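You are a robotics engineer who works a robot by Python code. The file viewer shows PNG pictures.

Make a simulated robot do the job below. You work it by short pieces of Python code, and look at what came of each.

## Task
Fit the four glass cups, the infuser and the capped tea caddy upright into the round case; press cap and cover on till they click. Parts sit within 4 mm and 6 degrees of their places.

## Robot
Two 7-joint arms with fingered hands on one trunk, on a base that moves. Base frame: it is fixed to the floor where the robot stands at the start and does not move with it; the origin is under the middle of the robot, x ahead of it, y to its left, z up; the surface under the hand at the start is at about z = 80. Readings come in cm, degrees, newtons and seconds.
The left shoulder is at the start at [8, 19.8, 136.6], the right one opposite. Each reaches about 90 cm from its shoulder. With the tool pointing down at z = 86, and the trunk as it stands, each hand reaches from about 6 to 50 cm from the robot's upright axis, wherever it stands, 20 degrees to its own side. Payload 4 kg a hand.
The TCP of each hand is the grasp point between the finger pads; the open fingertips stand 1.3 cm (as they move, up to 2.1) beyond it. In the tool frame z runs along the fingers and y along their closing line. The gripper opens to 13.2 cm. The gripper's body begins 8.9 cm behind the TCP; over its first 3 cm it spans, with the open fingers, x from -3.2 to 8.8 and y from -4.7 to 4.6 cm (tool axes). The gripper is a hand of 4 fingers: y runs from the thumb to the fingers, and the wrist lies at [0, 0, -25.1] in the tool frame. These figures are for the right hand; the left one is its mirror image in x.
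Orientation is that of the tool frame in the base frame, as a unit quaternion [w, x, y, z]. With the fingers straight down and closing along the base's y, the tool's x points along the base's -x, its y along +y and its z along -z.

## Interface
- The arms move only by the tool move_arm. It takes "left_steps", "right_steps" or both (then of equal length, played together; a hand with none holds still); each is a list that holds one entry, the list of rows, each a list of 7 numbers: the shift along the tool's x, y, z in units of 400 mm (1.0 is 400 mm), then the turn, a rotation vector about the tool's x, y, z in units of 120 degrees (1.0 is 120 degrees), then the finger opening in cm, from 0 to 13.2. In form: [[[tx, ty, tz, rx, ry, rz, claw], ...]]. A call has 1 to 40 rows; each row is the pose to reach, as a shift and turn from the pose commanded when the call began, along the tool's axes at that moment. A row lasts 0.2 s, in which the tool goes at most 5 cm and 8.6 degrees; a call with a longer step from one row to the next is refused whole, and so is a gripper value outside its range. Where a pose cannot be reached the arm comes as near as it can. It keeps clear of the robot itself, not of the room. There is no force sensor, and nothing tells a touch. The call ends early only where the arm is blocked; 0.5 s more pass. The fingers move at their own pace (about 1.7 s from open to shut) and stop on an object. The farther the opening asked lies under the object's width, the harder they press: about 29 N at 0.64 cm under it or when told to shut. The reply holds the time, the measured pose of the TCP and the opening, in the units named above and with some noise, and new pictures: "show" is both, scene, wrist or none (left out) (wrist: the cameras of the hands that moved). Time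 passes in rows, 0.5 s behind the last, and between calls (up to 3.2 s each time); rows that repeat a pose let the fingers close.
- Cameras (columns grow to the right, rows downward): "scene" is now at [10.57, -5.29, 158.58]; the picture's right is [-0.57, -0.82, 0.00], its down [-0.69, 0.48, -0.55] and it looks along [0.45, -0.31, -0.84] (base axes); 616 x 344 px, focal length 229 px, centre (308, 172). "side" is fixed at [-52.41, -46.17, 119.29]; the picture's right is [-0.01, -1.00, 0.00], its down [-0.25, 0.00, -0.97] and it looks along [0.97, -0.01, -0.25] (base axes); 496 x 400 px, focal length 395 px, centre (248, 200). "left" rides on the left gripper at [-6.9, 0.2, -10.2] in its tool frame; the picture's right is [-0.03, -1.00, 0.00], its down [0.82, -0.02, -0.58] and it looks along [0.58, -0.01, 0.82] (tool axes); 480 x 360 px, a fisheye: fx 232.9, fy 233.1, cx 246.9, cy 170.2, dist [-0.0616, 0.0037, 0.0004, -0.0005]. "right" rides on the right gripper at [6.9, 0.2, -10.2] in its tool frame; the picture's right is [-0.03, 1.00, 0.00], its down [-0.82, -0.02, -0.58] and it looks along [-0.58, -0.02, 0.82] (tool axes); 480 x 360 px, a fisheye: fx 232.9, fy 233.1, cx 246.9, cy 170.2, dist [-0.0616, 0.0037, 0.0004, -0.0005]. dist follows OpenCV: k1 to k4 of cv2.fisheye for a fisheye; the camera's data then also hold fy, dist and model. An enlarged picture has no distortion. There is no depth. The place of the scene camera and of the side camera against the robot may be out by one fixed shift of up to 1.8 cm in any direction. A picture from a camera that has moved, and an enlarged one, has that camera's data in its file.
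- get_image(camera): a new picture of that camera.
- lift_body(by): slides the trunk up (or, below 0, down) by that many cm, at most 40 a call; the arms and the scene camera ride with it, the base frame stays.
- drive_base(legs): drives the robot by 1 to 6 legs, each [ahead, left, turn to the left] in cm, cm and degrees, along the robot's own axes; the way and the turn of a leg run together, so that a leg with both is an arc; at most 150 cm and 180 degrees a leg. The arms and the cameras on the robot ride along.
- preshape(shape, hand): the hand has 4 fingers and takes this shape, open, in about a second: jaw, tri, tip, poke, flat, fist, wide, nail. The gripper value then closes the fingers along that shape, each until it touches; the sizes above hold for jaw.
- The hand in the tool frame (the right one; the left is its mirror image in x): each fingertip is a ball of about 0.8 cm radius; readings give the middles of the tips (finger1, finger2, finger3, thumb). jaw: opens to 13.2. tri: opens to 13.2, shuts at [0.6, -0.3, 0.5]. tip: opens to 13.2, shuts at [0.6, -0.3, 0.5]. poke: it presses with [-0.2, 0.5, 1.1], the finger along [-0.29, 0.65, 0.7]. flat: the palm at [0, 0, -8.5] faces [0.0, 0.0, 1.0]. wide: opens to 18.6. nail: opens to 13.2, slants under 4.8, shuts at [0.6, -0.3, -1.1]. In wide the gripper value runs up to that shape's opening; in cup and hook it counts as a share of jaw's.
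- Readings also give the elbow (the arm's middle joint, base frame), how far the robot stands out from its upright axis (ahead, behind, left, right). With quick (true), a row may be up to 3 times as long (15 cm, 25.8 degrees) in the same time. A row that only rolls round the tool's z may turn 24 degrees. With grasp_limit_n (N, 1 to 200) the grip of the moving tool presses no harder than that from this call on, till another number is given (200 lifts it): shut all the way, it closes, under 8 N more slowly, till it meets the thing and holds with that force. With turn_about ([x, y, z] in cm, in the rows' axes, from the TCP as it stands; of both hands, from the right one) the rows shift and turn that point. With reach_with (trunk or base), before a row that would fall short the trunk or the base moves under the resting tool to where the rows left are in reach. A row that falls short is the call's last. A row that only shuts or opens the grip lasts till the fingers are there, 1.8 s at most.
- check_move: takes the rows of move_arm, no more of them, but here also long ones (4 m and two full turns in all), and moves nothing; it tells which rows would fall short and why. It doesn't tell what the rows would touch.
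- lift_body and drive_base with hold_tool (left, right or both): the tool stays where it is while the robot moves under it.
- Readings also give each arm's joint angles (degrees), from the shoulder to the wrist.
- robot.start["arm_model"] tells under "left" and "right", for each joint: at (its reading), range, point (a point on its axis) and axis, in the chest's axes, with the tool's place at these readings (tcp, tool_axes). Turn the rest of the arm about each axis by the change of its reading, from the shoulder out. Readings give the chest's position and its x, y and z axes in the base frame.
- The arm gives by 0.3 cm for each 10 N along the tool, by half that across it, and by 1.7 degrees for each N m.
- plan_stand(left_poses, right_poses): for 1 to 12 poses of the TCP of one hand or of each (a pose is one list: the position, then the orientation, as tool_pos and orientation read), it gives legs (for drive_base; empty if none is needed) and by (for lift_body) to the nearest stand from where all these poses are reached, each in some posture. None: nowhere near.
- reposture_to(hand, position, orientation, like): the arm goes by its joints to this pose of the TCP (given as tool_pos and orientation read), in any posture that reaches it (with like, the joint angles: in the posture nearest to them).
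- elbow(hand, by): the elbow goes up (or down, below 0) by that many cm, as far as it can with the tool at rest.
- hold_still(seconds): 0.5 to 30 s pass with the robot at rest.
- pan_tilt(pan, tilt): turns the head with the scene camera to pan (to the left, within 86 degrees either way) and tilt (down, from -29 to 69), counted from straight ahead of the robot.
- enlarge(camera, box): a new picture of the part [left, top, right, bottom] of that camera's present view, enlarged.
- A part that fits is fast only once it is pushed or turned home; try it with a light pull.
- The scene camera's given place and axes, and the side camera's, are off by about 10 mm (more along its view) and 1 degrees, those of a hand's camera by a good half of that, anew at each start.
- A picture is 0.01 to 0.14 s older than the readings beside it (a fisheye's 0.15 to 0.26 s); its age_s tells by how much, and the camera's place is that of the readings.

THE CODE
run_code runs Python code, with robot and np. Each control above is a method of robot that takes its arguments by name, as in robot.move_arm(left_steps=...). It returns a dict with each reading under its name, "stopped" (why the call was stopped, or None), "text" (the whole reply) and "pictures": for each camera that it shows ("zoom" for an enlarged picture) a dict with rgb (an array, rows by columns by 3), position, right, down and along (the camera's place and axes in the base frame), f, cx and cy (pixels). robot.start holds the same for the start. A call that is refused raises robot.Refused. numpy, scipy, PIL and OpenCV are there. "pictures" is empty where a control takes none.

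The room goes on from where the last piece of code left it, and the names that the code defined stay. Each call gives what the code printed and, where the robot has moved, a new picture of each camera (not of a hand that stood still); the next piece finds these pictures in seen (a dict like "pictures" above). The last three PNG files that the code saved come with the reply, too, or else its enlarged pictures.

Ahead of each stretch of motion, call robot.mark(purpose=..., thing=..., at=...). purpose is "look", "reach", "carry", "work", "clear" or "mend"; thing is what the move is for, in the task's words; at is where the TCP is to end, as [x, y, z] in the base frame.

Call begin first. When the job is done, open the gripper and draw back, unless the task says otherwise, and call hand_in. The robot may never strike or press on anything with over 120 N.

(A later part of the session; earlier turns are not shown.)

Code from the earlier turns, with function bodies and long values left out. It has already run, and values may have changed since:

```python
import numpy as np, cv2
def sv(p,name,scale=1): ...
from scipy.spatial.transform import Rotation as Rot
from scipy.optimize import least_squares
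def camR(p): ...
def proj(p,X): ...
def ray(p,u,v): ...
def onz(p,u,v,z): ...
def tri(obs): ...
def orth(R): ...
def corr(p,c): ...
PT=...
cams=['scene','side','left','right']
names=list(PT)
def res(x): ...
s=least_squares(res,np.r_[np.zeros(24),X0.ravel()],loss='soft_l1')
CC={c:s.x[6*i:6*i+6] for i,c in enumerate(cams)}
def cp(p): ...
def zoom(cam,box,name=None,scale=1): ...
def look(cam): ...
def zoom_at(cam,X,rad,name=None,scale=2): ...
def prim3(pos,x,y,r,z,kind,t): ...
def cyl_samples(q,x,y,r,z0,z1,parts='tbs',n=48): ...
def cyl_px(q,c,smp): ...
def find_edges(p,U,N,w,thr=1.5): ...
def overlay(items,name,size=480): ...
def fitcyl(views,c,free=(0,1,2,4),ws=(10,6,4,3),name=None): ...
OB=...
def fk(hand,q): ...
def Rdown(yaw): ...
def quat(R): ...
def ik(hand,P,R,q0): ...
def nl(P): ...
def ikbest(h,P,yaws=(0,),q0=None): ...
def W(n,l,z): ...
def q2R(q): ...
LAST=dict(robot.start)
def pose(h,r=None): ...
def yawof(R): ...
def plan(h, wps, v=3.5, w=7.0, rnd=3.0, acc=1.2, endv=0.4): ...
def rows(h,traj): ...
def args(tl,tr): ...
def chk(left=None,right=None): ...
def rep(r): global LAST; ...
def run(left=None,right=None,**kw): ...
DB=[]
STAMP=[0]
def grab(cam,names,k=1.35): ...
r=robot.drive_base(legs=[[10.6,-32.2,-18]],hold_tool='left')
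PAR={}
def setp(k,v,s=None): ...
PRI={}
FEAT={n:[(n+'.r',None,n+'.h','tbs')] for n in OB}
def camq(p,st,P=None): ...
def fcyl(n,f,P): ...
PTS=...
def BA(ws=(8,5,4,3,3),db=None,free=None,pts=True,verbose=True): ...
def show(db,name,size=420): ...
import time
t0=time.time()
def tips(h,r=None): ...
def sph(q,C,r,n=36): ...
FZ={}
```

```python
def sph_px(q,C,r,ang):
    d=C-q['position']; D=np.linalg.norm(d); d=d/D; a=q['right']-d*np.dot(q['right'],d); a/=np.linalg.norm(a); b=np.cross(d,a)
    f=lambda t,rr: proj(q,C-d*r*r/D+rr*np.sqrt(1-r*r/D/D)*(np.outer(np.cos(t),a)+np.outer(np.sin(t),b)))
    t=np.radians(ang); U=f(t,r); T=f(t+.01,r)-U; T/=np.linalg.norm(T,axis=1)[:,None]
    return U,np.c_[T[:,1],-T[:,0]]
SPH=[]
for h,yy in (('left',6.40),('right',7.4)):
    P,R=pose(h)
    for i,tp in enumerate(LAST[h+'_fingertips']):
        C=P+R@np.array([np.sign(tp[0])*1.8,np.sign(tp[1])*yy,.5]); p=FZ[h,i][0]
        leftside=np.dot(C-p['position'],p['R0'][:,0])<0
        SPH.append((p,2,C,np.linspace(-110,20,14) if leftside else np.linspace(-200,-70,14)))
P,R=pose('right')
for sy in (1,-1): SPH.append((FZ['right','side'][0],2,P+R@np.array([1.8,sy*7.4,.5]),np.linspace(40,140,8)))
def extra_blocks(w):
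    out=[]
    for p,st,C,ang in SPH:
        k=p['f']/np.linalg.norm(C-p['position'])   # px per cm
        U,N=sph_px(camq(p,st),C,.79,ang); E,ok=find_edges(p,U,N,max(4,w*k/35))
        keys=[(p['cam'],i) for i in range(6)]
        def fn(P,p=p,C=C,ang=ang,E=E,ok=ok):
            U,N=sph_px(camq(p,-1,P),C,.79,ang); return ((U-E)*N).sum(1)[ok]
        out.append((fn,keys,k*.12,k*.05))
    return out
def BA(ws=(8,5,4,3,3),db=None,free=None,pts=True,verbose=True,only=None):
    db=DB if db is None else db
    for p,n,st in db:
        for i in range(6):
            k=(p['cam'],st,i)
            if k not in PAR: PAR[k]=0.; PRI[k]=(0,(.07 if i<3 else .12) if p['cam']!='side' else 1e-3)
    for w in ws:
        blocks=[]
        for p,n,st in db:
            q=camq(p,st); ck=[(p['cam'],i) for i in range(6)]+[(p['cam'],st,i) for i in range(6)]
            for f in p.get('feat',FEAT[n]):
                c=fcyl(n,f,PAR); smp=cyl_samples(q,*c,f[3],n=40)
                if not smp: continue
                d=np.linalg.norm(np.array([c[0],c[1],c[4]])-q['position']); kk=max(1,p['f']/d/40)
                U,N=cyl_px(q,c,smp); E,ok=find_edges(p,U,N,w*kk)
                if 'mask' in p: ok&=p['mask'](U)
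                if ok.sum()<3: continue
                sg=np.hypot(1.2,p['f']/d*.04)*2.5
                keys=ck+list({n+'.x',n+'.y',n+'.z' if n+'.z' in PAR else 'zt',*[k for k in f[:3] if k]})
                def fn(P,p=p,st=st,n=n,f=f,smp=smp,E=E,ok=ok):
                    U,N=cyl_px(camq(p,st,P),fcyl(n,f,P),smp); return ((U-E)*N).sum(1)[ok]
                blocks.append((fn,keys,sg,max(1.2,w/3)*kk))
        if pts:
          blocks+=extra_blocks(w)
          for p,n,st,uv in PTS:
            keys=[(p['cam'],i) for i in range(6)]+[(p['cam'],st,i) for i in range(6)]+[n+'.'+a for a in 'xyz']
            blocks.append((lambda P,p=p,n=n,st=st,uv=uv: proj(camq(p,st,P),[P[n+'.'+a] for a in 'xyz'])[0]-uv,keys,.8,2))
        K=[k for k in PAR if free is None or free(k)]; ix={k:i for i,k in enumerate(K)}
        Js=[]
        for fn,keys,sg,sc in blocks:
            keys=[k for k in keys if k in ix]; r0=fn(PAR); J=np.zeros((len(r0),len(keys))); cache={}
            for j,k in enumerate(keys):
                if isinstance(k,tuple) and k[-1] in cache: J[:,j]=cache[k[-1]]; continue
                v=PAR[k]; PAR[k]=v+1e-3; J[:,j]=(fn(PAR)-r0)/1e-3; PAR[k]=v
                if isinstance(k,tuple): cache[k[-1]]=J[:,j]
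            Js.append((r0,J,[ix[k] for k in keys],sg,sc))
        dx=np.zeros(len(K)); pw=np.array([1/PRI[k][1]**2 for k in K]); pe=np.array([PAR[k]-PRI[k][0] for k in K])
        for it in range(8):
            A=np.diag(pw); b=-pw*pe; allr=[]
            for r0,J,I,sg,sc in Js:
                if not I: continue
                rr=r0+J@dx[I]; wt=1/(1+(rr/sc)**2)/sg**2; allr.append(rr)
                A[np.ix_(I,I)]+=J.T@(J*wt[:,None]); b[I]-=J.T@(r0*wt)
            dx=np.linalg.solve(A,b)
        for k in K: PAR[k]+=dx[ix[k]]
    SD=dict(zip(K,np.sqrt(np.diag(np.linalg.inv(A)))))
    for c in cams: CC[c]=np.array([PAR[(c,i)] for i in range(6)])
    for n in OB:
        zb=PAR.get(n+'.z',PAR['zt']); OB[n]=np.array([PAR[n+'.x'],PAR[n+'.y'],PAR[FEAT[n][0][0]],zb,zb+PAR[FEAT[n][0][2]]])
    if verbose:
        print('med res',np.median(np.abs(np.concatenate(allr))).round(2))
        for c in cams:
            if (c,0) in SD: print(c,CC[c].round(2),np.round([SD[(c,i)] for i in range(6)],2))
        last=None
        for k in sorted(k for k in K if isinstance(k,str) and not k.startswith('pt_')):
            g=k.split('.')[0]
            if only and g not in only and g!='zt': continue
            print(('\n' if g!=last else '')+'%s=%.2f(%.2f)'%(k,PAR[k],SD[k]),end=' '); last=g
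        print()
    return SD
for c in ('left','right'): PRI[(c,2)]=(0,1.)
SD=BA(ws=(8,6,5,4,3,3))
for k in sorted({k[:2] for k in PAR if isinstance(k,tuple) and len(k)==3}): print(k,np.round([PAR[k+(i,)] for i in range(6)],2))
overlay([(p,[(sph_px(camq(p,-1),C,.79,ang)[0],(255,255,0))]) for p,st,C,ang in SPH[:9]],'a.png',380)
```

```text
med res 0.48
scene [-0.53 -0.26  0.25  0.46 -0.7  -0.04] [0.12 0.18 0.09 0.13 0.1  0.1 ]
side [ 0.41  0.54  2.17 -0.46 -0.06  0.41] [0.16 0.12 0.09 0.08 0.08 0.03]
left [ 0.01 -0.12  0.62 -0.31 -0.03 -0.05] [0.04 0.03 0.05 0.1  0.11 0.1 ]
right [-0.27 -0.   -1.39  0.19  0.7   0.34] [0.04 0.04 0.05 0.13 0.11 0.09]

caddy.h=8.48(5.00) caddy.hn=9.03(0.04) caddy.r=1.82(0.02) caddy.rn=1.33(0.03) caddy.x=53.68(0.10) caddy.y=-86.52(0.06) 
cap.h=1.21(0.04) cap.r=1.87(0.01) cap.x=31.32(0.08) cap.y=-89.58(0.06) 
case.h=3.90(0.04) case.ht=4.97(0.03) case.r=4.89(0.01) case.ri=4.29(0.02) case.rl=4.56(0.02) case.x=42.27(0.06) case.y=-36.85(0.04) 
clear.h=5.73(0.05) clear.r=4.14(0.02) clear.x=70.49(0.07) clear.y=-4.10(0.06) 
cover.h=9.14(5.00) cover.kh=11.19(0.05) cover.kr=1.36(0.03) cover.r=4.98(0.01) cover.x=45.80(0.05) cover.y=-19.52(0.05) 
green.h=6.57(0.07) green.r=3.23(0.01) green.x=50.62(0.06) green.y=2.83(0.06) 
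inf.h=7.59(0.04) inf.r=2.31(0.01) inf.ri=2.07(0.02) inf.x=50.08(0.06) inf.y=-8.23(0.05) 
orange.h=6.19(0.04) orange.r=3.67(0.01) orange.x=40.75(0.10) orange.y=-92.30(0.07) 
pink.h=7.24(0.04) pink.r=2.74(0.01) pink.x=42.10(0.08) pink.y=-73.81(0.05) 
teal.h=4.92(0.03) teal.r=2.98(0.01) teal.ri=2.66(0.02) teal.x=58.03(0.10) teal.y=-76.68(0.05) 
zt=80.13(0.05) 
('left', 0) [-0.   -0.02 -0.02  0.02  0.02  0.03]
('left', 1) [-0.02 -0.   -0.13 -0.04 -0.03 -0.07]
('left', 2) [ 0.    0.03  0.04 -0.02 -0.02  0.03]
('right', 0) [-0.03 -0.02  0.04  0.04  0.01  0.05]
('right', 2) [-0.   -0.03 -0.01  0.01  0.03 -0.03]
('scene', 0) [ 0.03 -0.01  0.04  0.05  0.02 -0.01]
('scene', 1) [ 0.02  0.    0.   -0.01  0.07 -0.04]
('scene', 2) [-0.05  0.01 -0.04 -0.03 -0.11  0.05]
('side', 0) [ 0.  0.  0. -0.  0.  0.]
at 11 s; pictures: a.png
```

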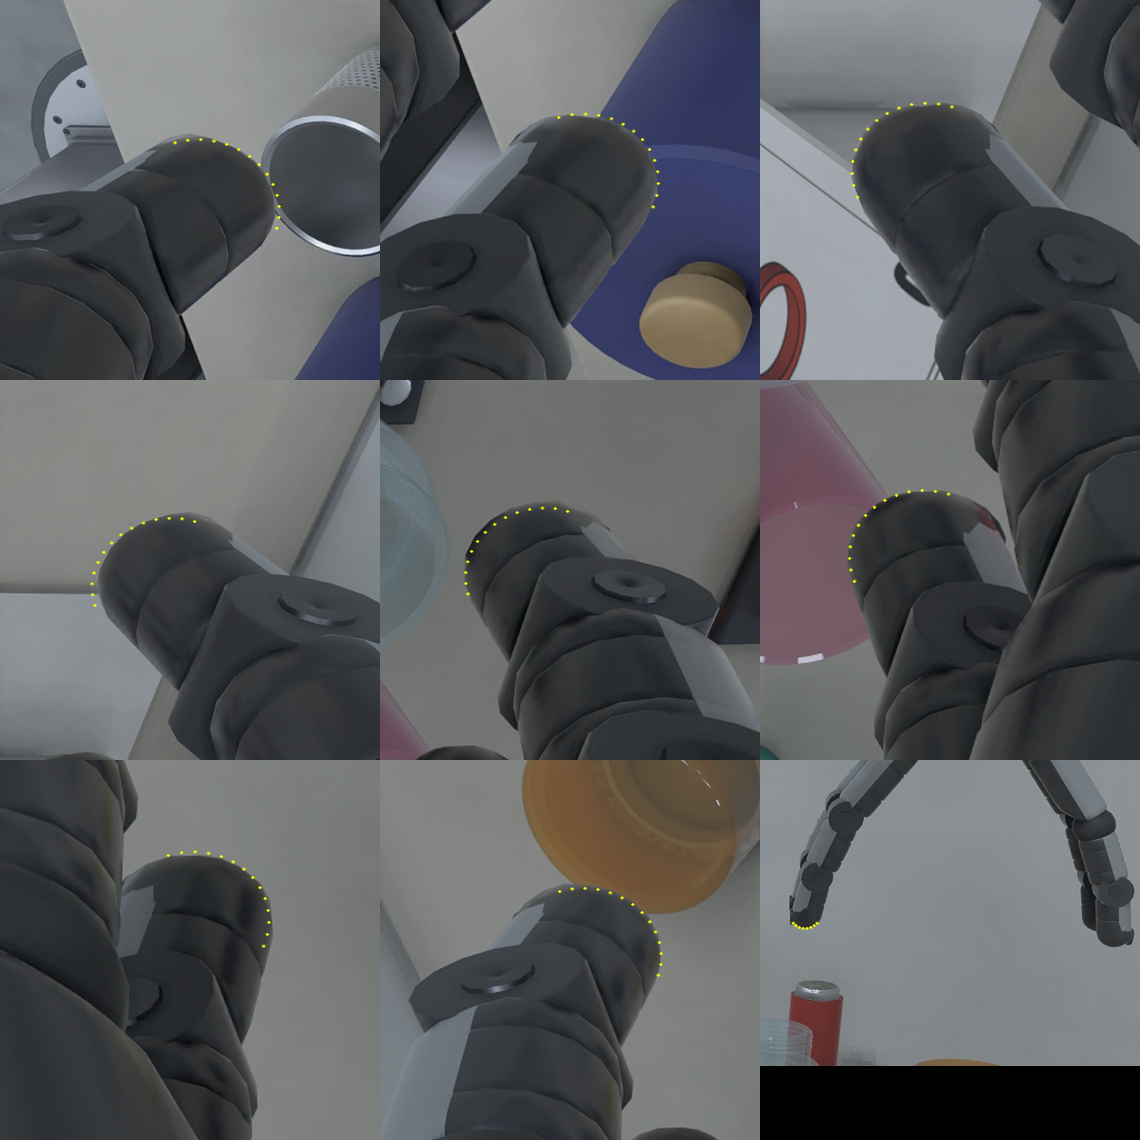

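```python
def top(n): return OB[n][4]
def at(n,z): return np.array([OB[n][0],OB[n][1],z])
def mark(purpose,thing,P): robot.mark(purpose=purpose,thing=thing,at=[round(float(v),2) for v in P])
G=at('clear',89.0)
t=plan('left',[(at('clear',95),72,10.4),(G,72,10.4)],rnd=4)
if chk(left=t):
    mark('reach','clear glass cup',at('clear',85.9)); run(left=t); print('err',pose('left')[0]-G, LAST['left_fingertips'])
    STAMP[0]=3; its=grab('left',['clear'],1.15)
    SD=BA(ws=(6,4,3,3),only=['clear','case']); show(DB[-1:],'a.png',800); print(np.round([PAR[('left',3,i)] for i in range(6)],2))
```

```text
9 0 rows: every row is in reach
t 13.9 stopped None chest [5.55, -33.31, 136.66]
  left [70.57 -4.21 88.96] nl [68.42 17.8 ] yaw 71.8 tilt [ 0.07 -0.09] w 10.21 q [32.4, 23.5, 28.7, 45.2, 139.3, 119.9, -73.1]
  right [ 25.12 -82.35 101.44] nl [ 49.34 -70.56] yaw -18.4 tilt [-0.11  0.02] w 13.19 q [38.5, -38.7, 88.1, 68.6, 106.1, 163.7, -22.5]
err [ 0.08426576 -0.1134049  -0.04      ] [[-1.79, 5.96, 0.44], [1.84, 5.95, 0.54], [1.78, -5.86, 0.46], [-1.78, -6.0, 0.58]]
med res 0.48
scene [-0.53 -0.25  0.26  0.46 -0.7  -0.05] [0.12 0.18 0.09 0.13 0.1  0.1 ]
side [ 0.42  0.54  2.17 -0.47 -0.07  0.41] [0.16 0.12 0.09 0.07 0.08 0.03]
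left [ 0.01 -0.12  0.62 -0.31 -0.03 -0.06] [0.04 0.03 0.05 0.1  0.11 0.1 ]
right [-0.27  0.   -1.39  0.2   0.7   0.33] [0.04 0.04 0.05 0.13 0.11 0.09]

case.h=3.90(0.04) case.ht=4.97(0.03) case.r=4.89(0.01) case.ri=4.29(0.02) case.rl=4.56(0.02) case.x=42.26(0.05) case.y=-36.85(0.04) 
clear.h=5.73(0.05) clear.r=4.14(0.01) clear.x=70.46(0.06) clear.y=-4.10(0.05) 
zt=80.13(0.05) 
[ 0.02 -0.   -0.01  0.    0.02  0.  ]
at 14 s; pictures: scene, left, side, a.png
```

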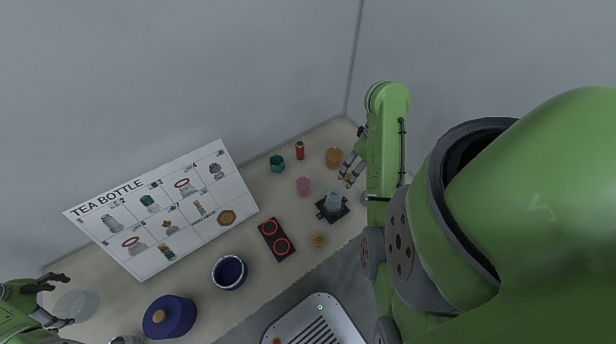

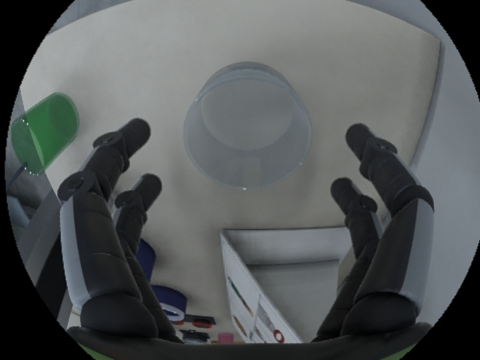

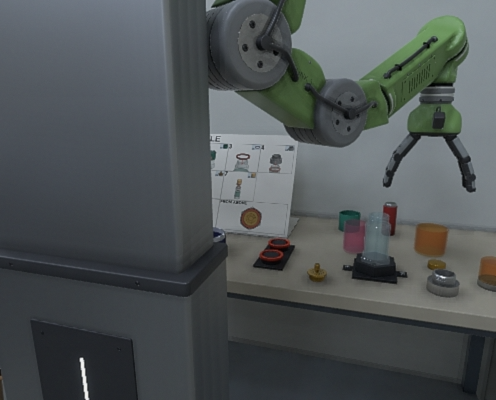

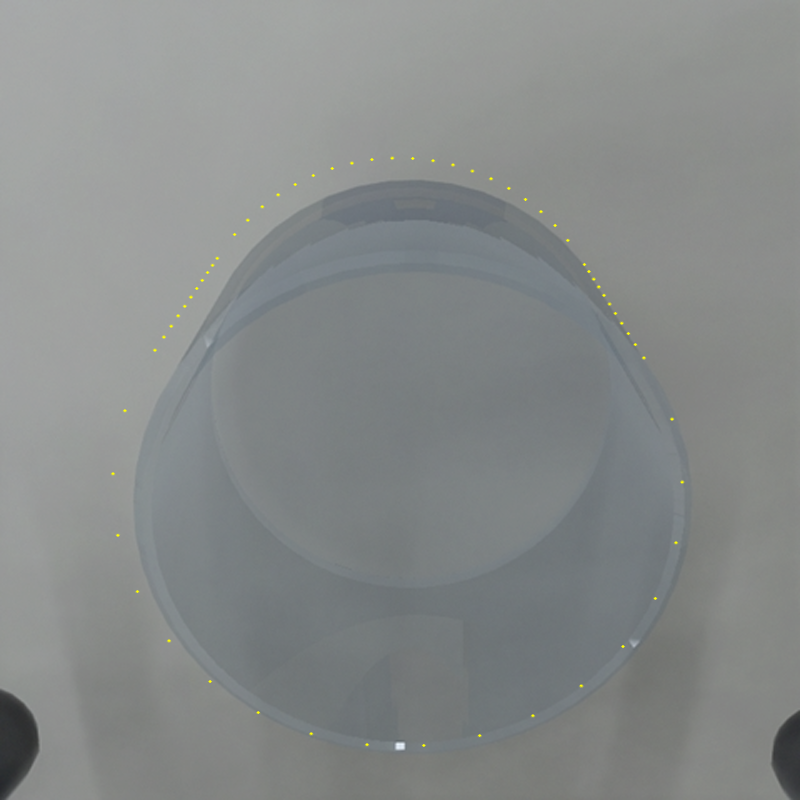

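```python
old=DB.pop()
STAMP[0]=4; its=grab('left',['clear'],1.15)
print(old[0]['position'],DB[-1][0]['position'],old[0].get('age_s'),DB[-1][0].get('age_s'))
print({k:v for k,v in seen['left'].items() if k!='rgb'})
show([old,DB[-1]],'a.png',700)
```

```text
[72.5   2.43 99.12] [72.5   2.43 99.12] 0.204 0.204
{'position': array([72.5 ,  2.43, 99.12]), 'right': array([ 0.9575, -0.2881,  0.0032]), 'down': array([-0.2369, -0.7809,  0.578 ]), 'along': array([-0.164 , -0.5542, -0.8161]), 'f': 232.9, 'cx': 246.9, 'cy': 170.2, 'fy': 233.1, 'dist': array([-0.0616,  0.0037,  0.0004, -0.0005]), 'model': 'fisheye', 'age_s': 0.204}
at 14 s; pictures: a.png
```

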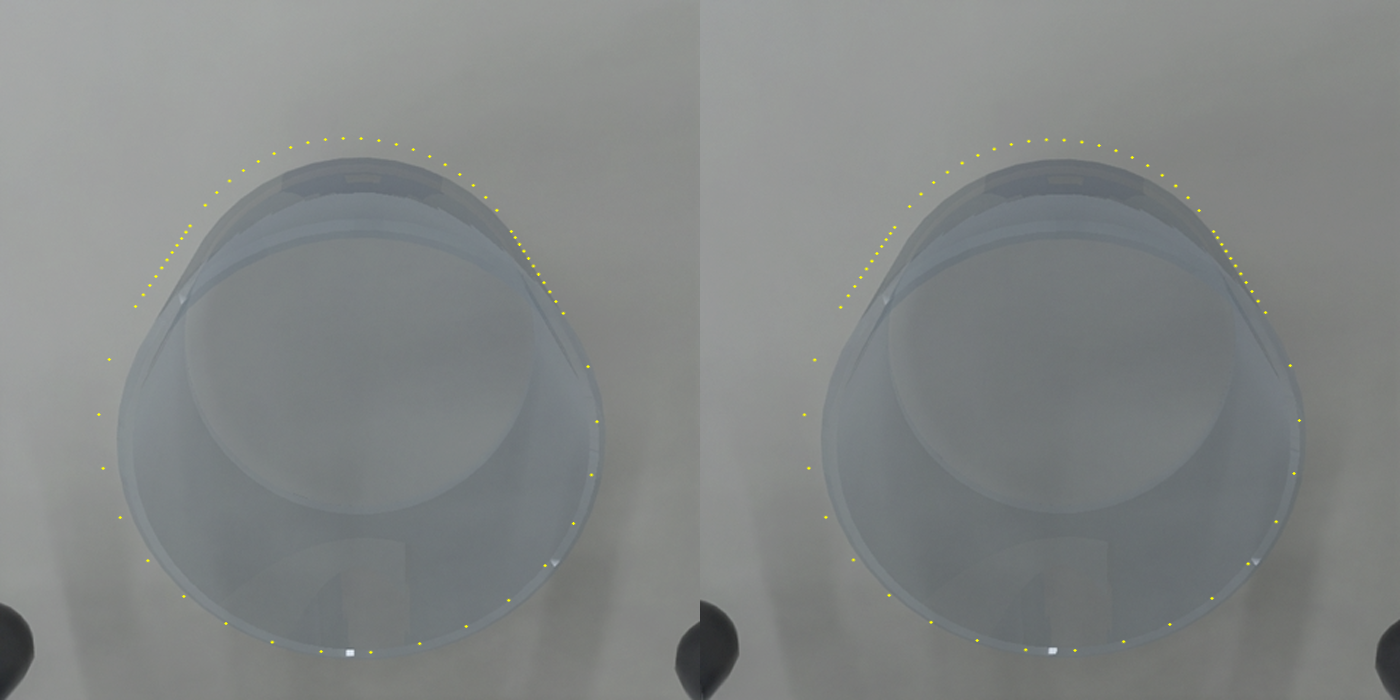

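```python
def loose(cam,st,s=(1,1,1,.3,.3,.3)):
    for i in range(6):
        k=(cam,st,i); PAR.setdefault(k,0.); PRI[k]=(0,s[i])
def offs(p,st):
    v=np.array([PAR[(p['cam'],st,i)] for i in range(6)]); d=p['R0']@v[:3]; return 'world nl',nl(d).round(2),'z',d[2].round(2),'rot',v[3:].round(2)
loose('left',4)
its=grab('left',['green'],1.2)
SD=BA(ws=(16,12,8,6,4,3),db=DB[-2:],free=lambda k:isinstance(k,tuple) and k[:2]==('left',4) and len(k)==3,pts=False,verbose=False)
print(offs(DB[-1][0],4)); show(DB[-2:],'a.png',700)
```

```text
('world nl', array([-0.23,  0.3 ]), 'z', np.float64(0.12), 'rot', array([0.05, 0.12, 0.06]))
at 14 s; pictures: a.png
```

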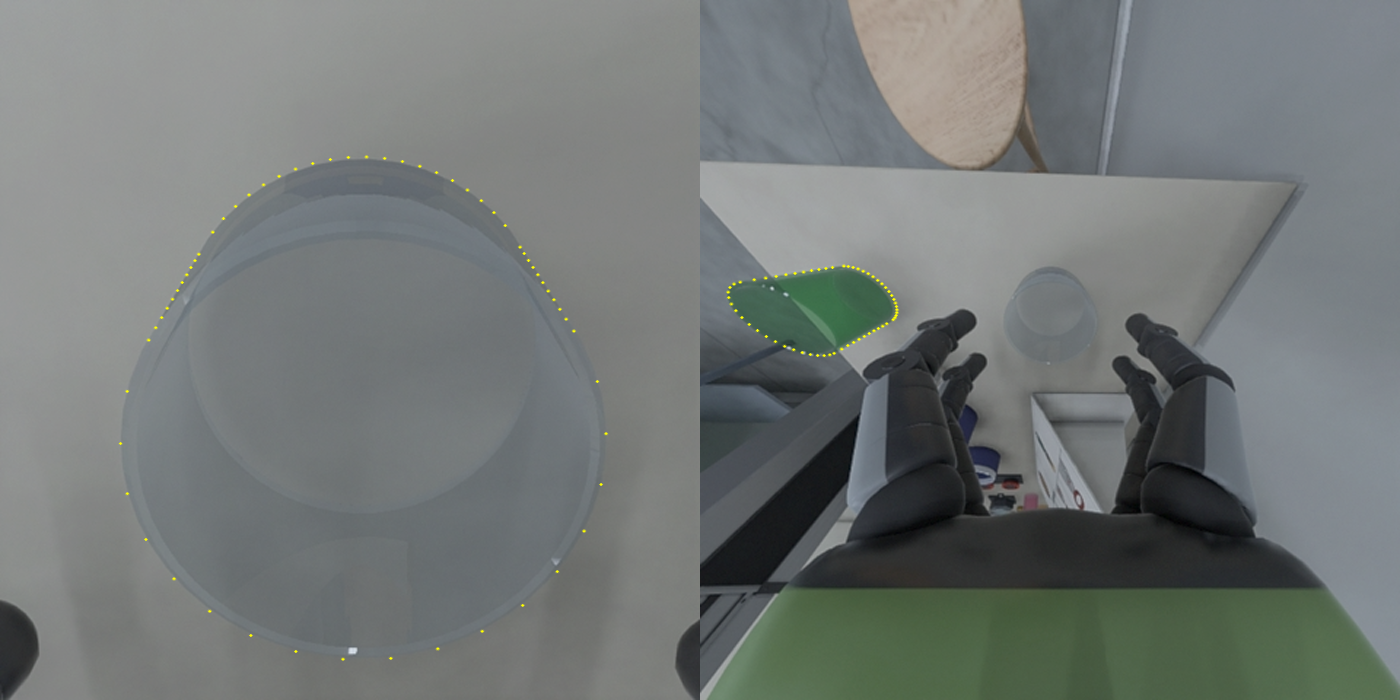

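```python
DB.pop();DB.pop()
r=robot.hold_still(seconds=0.5); rep(r); print(r['left_fingertips'])
STAMP[0]=5; loose('left',5); its=grab('left',['clear','green'],1.15)
def fitpose(cam,st,db,ws=(16,12,8,6,4,3)):
    BA(ws=ws,db=db,free=lambda k:isinstance(k,tuple) and k[:2]==(cam,st) and len(k)==3,pts=False,verbose=False); print(offs(db[0][0],st))
fitpose('left',5,DB[-2:]); show(DB[-2:],'a.png',600)
```

```text
t 14.4 stopped None chest [5.54, -33.31, 136.66]
  left [70.56 -4.2  88.97] nl [68.4  17.81] yaw 71.8 tilt [ 0.07 -0.09] w 10.21 q [32.4, 23.5, 28.7, 45.2, 139.3, 119.9, -73.1]
  right [ 25.11 -82.35 101.44] nl [ 49.33 -70.56] yaw -18.4 tilt [-0.11  0.02] w 13.19 q [38.5, -38.8, 88.2, 68.6, 106.1, 163.7, -22.5]
[[-1.79, 5.96, 0.44], [1.84, 5.95, 0.54], [1.78, -5.86, 0.46], [-1.78, -6.0, 0.58]]
('world nl', array([-0.17,  0.13]), 'z', np.float64(0.11), 'rot', array([0.05, 0.09, 0.1 ]))
at 14 s; pictures: scene, side, a.png
```

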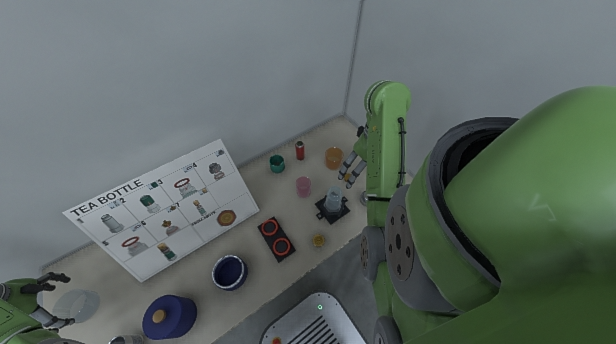

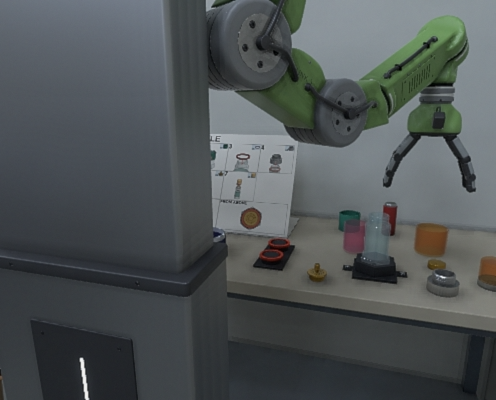

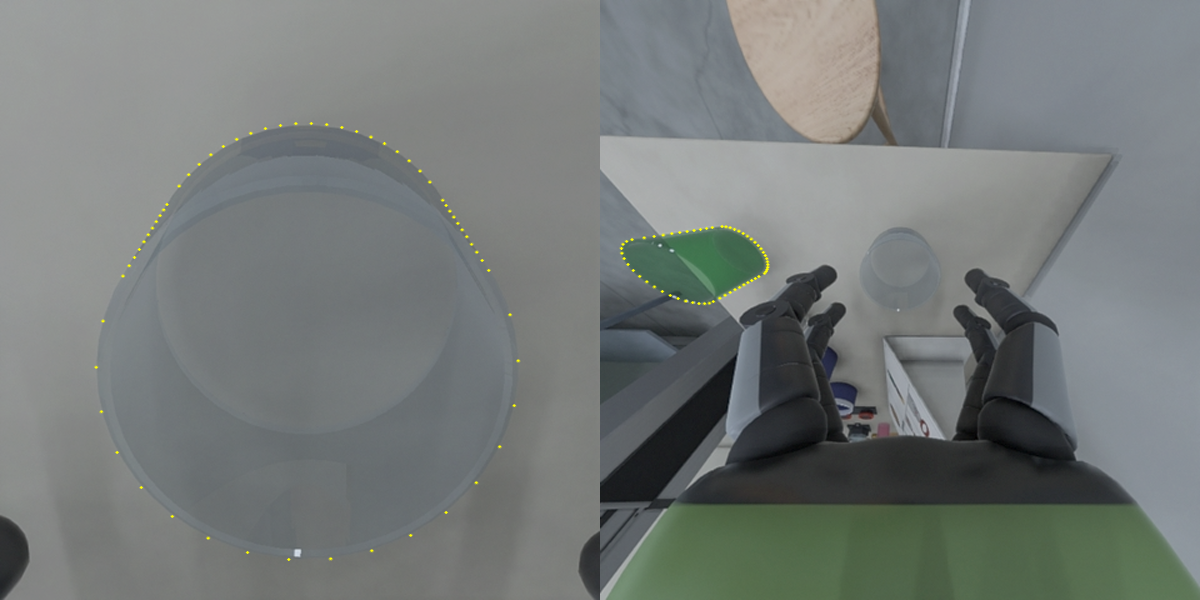

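```python
loose('left',5,(.1,.1,.1,.15,.15,.15)); loose('left',1,(.15,.15,.15,.15,.15,.15))
SD=BA(ws=(4,3,3),only=['clear','case','green']); print(offs(DB[-1][0],5))
def settrue(h,p,st):
    global LAST
    v=np.array([PAR[(h,st,i)] for i in range(6)]); R0=orth(p['R0']); P,R=pose(h); C=np.asarray(p['position'])+R0@CC[h][:3]
    dR=R0@Rot.from_rotvec(np.radians(v[3:])).as_matrix()@R0.T
    if LAST.get('_true_'+h): return
    LAST=dict(LAST); LAST[h+'_tool_pos']=C+R0@v[:3]+dR@(P-C); LAST[h+'_orientation']=quat(dR@R); LAST['_true_'+h]=True
    print('true',h,LAST[h+'_tool_pos'].round(2),'read',P)
settrue('left',DB[-1][0],5)
def ease(t,h):
    # finish softly so that the picture at the end is a still one
    p0=t[-2][0] if len(t)>1 else pose(h)[0]; p,R,g=t[-1]
    return t[:-1]+[(p0+(p-p0)*.8,R,g),(p,R,g),(p,R,g)]
G=at('clear',top('clear')-0.55+0.5)
t=plan('left',[(G,72,9.0)],v=1.5); t+=[(G,t[-1][1],7.0)]
print([(x[0].round(2),round(x[2],1)) for x in t])
mark('reach','clear glass cup',G)
run(left=t,grasp_limit_n=12); print(LAST['left_fingertips'])
```

```text
med res 0.49
scene [-0.53 -0.24  0.24  0.47 -0.69 -0.01] [0.12 0.18 0.09 0.13 0.1  0.1 ]
side [ 0.37  0.54  2.16 -0.45 -0.03  0.43] [0.16 0.12 0.09 0.08 0.08 0.03]
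left [ 0.   -0.11  0.63 -0.28 -0.01  0.02] [0.04 0.03 0.05 0.11 0.11 0.1 ]
right [-0.27 -0.01 -1.4   0.19  0.69  0.36] [0.04 0.04 0.05 0.13 0.11 0.09]

case.h=3.90(0.04) case.ht=4.97(0.03) case.r=4.89(0.01) case.ri=4.29(0.02) case.rl=4.56(0.02) case.x=42.27(0.05) case.y=-36.85(0.04) 
clear.h=5.73(0.05) clear.r=4.14(0.01) clear.x=70.51(0.06) clear.y=-4.12(0.06) 
green.h=6.52(0.06) green.r=3.23(0.01) green.x=50.65(0.06) green.y=2.82(0.06) 
zt=80.15(0.05) 
('world nl', array([-0.07,  0.11]), 'z', np.float64(0.04), 'rot', array([ 0.07, -0.06,  0.01]))
true left [70.52 -4.06 89.01] read [70.56 -4.2  88.97]
[(array([70.52, -4.08, 87.82]), 9.9), (array([70.51, -4.11, 86.58]), 9.3), (array([70.51, -4.12, 85.83]), 9.0), (array([70.51, -4.12, 85.83]), 7.0)]
t 16.9 stopped None chest [5.55, -33.31, 136.66]
  left [70.64 -4.35 85.64] nl [68.53 17.69] yaw 72.3 tilt [ 0.07 -0.09] w 7.07 q [32.3, 25.5, 23.3, 43.7, 143.2, 112.8, -68.6]
  right [ 25.12 -82.35 101.44] nl [ 49.34 -70.56] yaw -18.4 tilt [-0.11  0.02] w 13.19 q [38.5, -38.8, 88.2, 68.6, 106.1, 163.7, -22.5]
[[-1.79, 4.27, 0.52], [1.83, 4.2, 0.52], [1.8, -4.34, 0.48], [-1.88, -4.56, 0.49]]
at 17 s; pictures: scene, left, side
```

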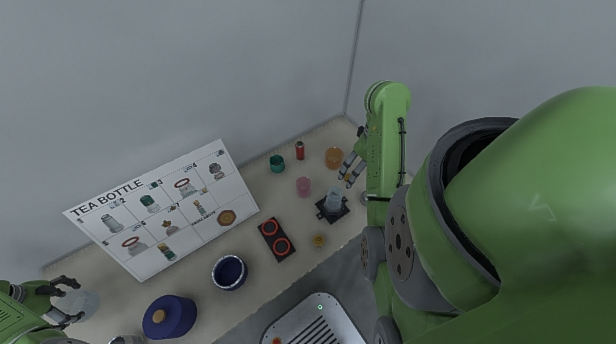

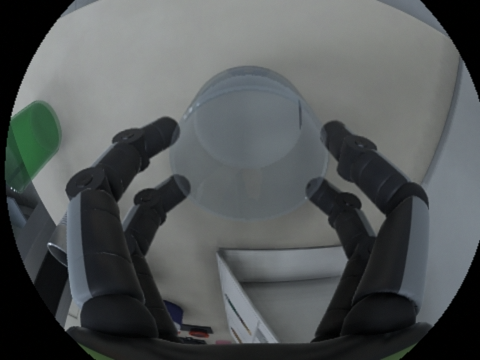

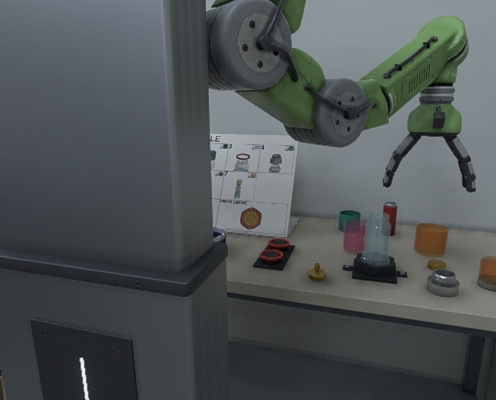

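```python
STAMP[0]=6; loose('left',6,(.3,.3,.3,.3,.3,.3)); its=grab('left',['clear'],1.25)
p=DB[-1][0]; fitpose('left',6,DB[-1:],ws=(10,6,4,3))
show(DB[-1:],'a.png',900)
pz=zoom_at('scene',at('clear',86),8,'b.png',2)
its=[]
for i,C in enumerate(tips('left')):
    q=zoom_at('left',C,1.6); its.append((q,[(sph(camq(q,-1),C,.8),(255,255,0))]))
overlay(its,'c.png',450)
```

```text
('world nl', array([-0.27,  0.3 ]), 'z', np.float64(0.43), 'rot', array([-0.01, -0.07, -0.01]))
at 17 s; pictures: a.png, b.png, c.png
```

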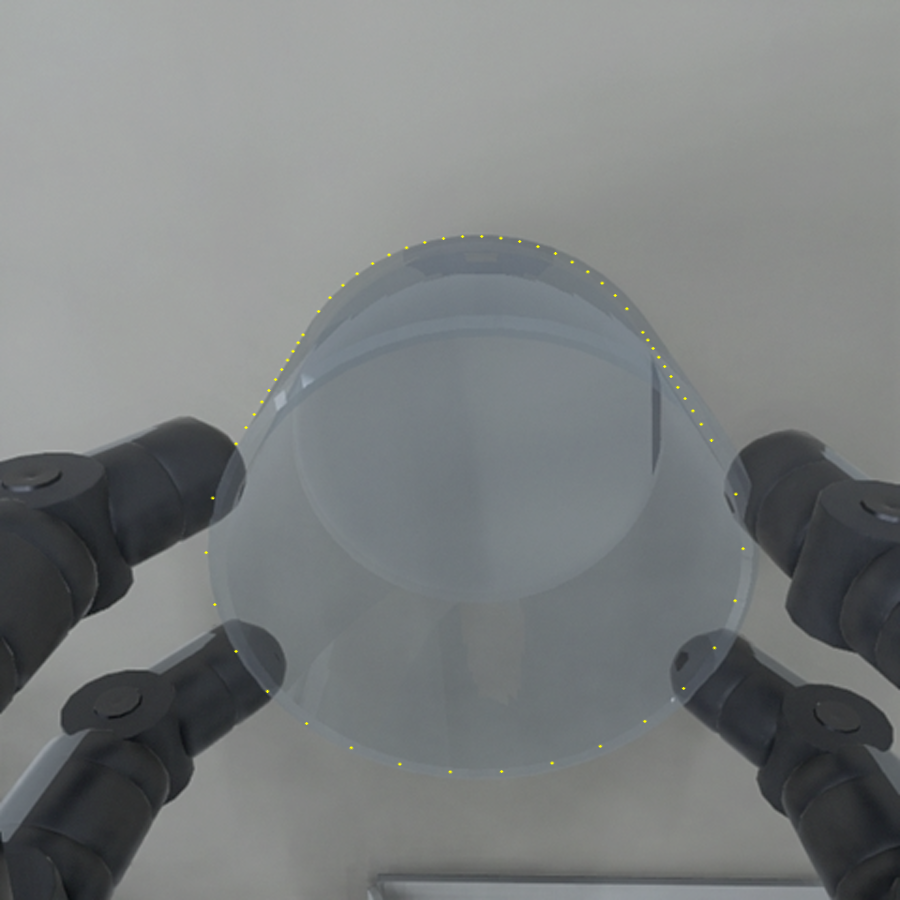

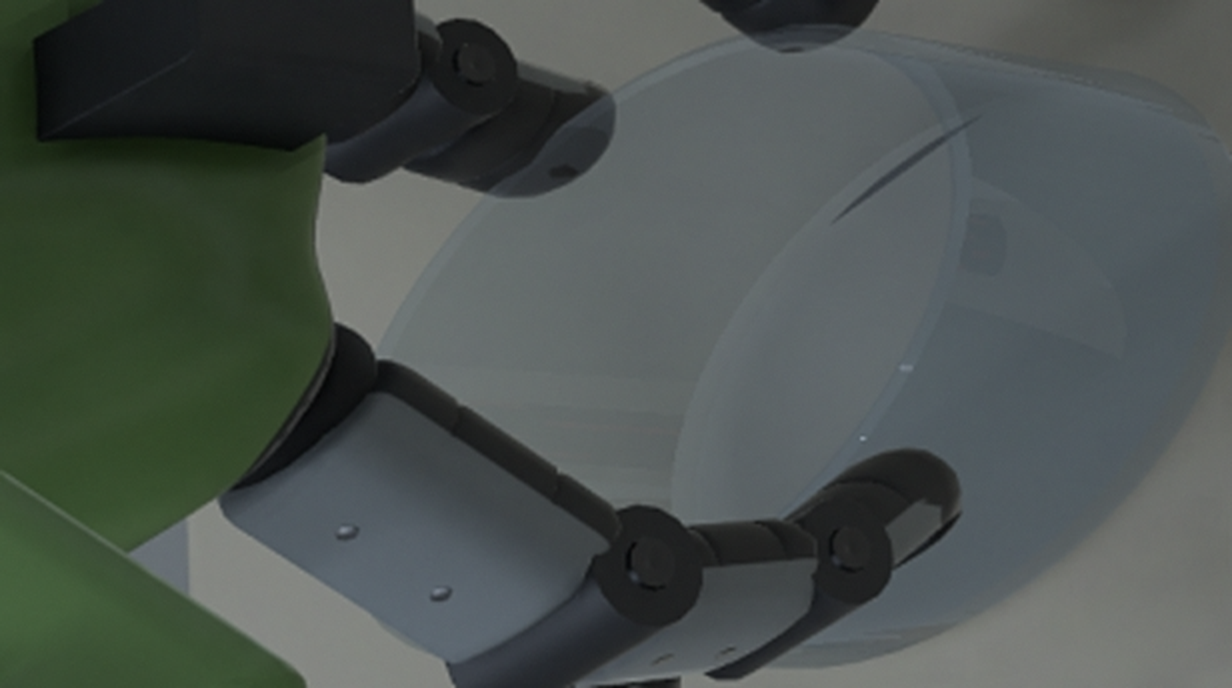

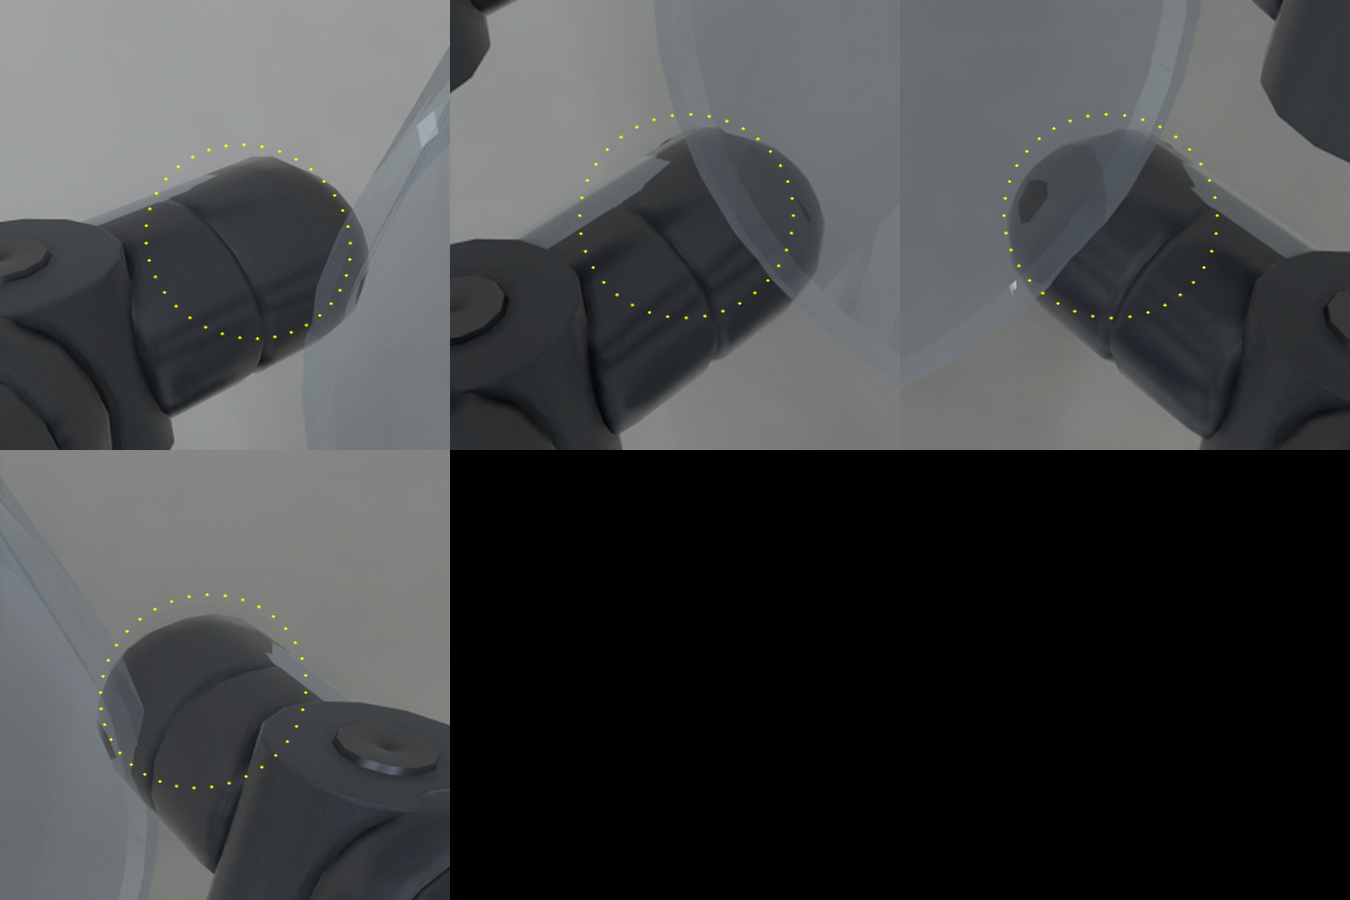

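```python
def toobj(q,O,Ro):
    o=dict(q); o['position']=Ro.T@(q['position']-O)
    for k in('right','down','along'): o[k]=Ro.T@q[k]
    return o
def Rtilt(a): return Rot.from_rotvec(np.radians([-a[1],a[0],0])).as_matrix()   # axis leans a[0] deg to +x, a[1] to +y
def enh(p):
    im=np.asarray(p['rgb'],np.float32); im=cv2.GaussianBlur(im,(0,0),.8); m=cv2.GaussianBlur(im,(0,0),25)
    q=dict(p); q['rgb']=np.clip(110+(m-110)*.6+(im-m)*5,0,255); return q
def fitfree(views,feats,O,a=(0,0),ws=(10,6,4,3),tsig=3.,zsig=5.,name=None,size=700,enhance=True,extra=None):
    # views: (picture, corrected camera); feats: (r,z0,z1,parts) in the part's frame; O: a point of the axis (its z=0)
    x=np.r_[O,a].astype(float); x0=x.copy()
    for w in ws:
        D=[]
        for vi,(p,q) in enumerate(views):
            o=toobj(q,x[:3],Rtilt(x[3:])); kk=p['f']/np.linalg.norm(o['position'])/40
            for f in (feats[vi] if isinstance(feats,dict) else feats):
                c=(0,0,*f[:3]); smp=cyl_samples(o,*c,f[3],n=64)
                if not smp: continue
                U,N=cyl_px(o,c,smp); E,ok=find_edges(p,U,N,w*max(1,kk),thr=1.0)
                if 'mask' in p: ok&=p['mask'](U)
                D.append((vi,q,c,smp,E,ok,max(1,kk)))
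        def fn(x):
            r=[]
            for vi,q,c,smp,E,ok,kk in D:
                U,N=cyl_px(toobj(q,x[:3],Rtilt(x[3:])),c,smp); r.append(((U-E)*N).sum(1)[ok]/kk)
            return np.r_[np.concatenate(r),(x[3:]-x0[3:])/tsig*3,(x[2]-x0[2])/zsig*3]
        s=least_squares(fn,x,loss='cauchy',f_scale=max(1,w/3)); x=s.x
    if name:
        its=[]
        for vi,(p,q) in enumerate(views):
            its.append((enh(p) if enhance else p,[(cyl_px(toobj(q,x[:3],Rtilt(x[3:])),c,smp)[0],(255,255,0)) for v,_,c,smp,E,ok,kk in D if v==vi]))
        overlay(its,name,size)
    return x,np.median(np.abs(s.fun))
p5=[d for d in DB if d[2]==5][0][0]; p6=DB.pop()[0]
ft=[(4.14,0,5.75,'fbs'),(3.9,0,5.75,'n')]
print(fitfree([(p5,camq(p5,5))],ft,at('clear',80.15),name='a.png'))
print(fitfree([(p6,camq(p6,-1))],ft,at('clear',80.15),ws=(20,14,10,6,4,3),name='b.png'))
print(pose('left'))
```

```text
(array([ 7.05046180e+01, -4.18952648e+00,  7.99058477e+01,  3.68993140e-02,
        1.25515818e+00]), np.float64(0.5250172721148274))
(array([70.83381199, -4.46826937, 79.68720249,  0.32846277,  0.92927045]), np.float64(0.7704922420918698))
(array([70.64, -4.35, 85.64]), array([[-0.30334718, -0.95287937,  0.00118077],
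       [-0.95287937,  0.30334517, -0.00161505],
       [ 0.00118077, -0.00161505, -0.999998  ]]))
at 17 s; pictures: a.png, b.png
```

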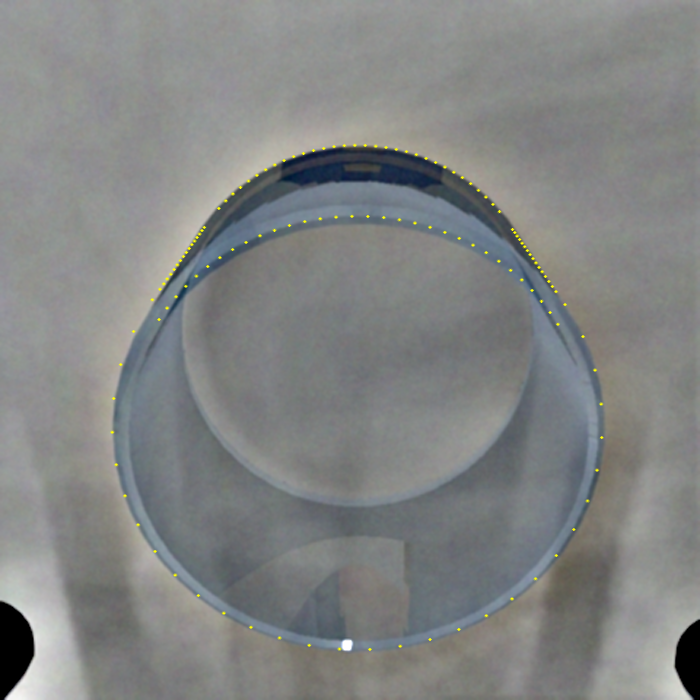

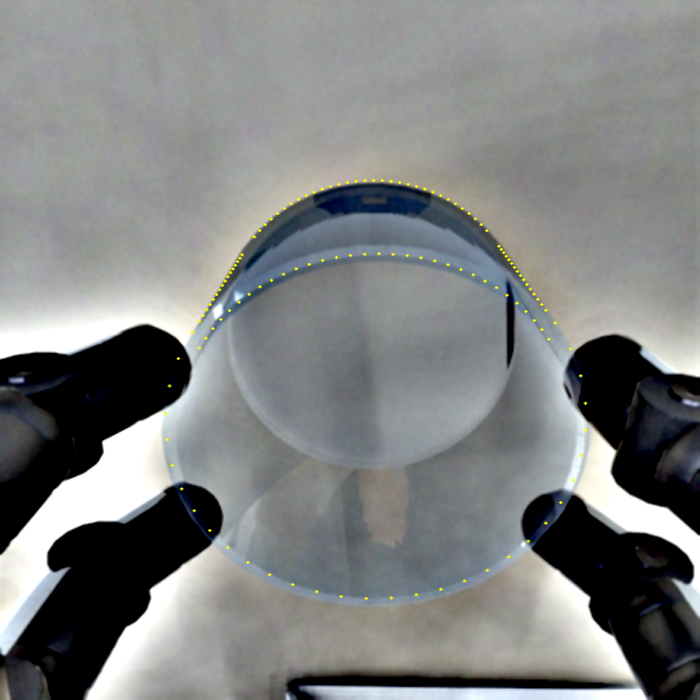

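```python
ft=[(4.12,0,5.75,'fbs'),(3.88,0,5.72,'n')]
x,e=fitfree([(p6,camq(p6,-1))],ft,[70.8,-4.4,79.8],ws=(10,6,4,3),tsig=.05); print(x.round(2),e)
P,R=pose('left'); hold=R.T@(x[:3]-P); print('bottom in tool',hold.round(2))
hold[2]=5.72
def tcp_for(bottom,hold,R): return np.asarray(bottom)-R@hold
Rg=Rdown(72)
G=tcp_for(at('case',80.15+4.97+0.9),hold,Rg)
t=plan('left',[(P+[0,0,8],72,None),(W(62,6,99),72,None),(W(53,-17,99),72,None),(G+[0,0,4],72,None),(G,72,None)],rnd=3.5)
t=ease(t,'left')
for p,_,_ in t: print(nl(p).round(1),p[2].round(1),end='; ')
if chk(left=t):
    mark('carry','clear glass cup',G-[0,0,5.3]); run(left=t); print(LAST['left_fingertips'])
```

```text
[70.85 -4.43 79.73  0.    0.76] 0.8403772368044047
bottom in tool [ 0.01 -0.22  5.91]
[68.5 17.7] 86.8; [68.5 17.7] 89.2; [68.3 17.2] 92.4; [67.3 15.5] 94.5; [65.8 12.8] 95.9; [64.2  9.9] 97.2; [62.6  7. ] 98.4; [61.2  4. ] 98.9; [59.9  0.7] 99.0; [58.7 -2.5] 99.0; [57.4 -5.8] 99.0; [56.1 -9. ] 99.0; [ 54.8 -12.3] 99.0; [ 53.6 -15.5] 98.8; [ 52.6 -18.2] 98.0; [ 52.  -20.2] 96.7; [ 51.6 -21.3] 95.1; [ 51.4 -22. ] 93.8; [ 51.4 -22. ] 92.5; [ 51.4 -22. ] 91.9; [ 51.4 -22. ] 91.7; [ 51.4 -22. ] 91.7; 22 0 rows: every row is in reach
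t 22.5 stopped None chest [5.32, -33.5, 136.83]
  left [ 42.05 -36.75  91.89] nl [ 51.35 -21.96] yaw 71.9 tilt [-0.23  0.12] w 7.14 q [-22.3, -27.7, 46.8, 96.2, 114.1, 154.8, -43.5]
  right [ 24.96 -82.5  101.46] nl [ 49.23 -70.75] yaw -18.4 tilt [-0.09  0.13] w 13.19 q [38.4, -38.5, 88.0, 68.4, 106.0, 163.7, -22.4]
[[-1.79, 4.27, 0.52], [1.82, 4.21, 0.48], [1.8, -4.34, 0.48], [-1.79, -4.51, 0.5]]
at 23 s; pictures: scene, left, side
```

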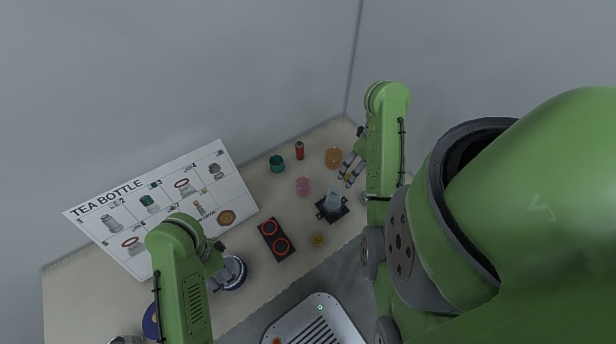

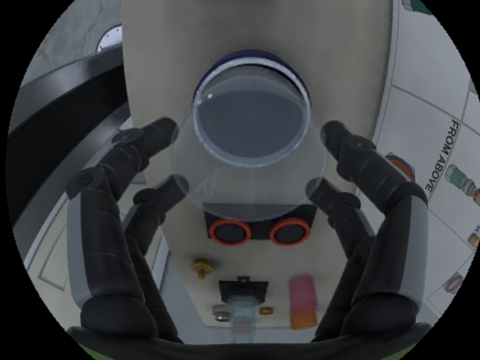

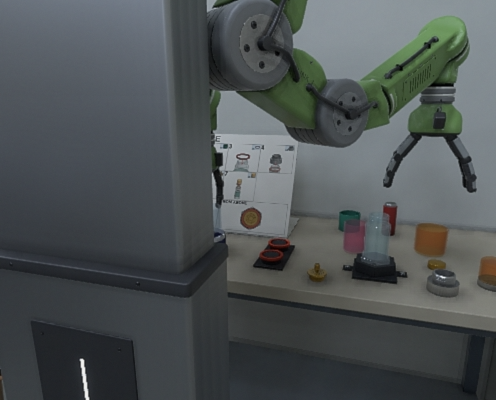

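```python
P,R=pose('left')
p7=zoom_at('left',P+[0,0,-3.5],5.8,'a.png',2)
ps=zoom_at('scene',at('case',87),8,'b.png',2)
STAMP[0]=7; loose('left',7,(.3,.3,.3,.15,.15,.15))
fitpose('left',7,[(p7,'case',7)],ws=(10,6,4,3))
show([(enh(p7),'case',7)],'c.png',900)
```

```text
('world nl', array([-0.15,  0.21]), 'z', np.float64(0.05), 'rot', array([ 0.03, -0.01, -0.01]))
at 23 s; pictures: a.png, b.png, c.png
```

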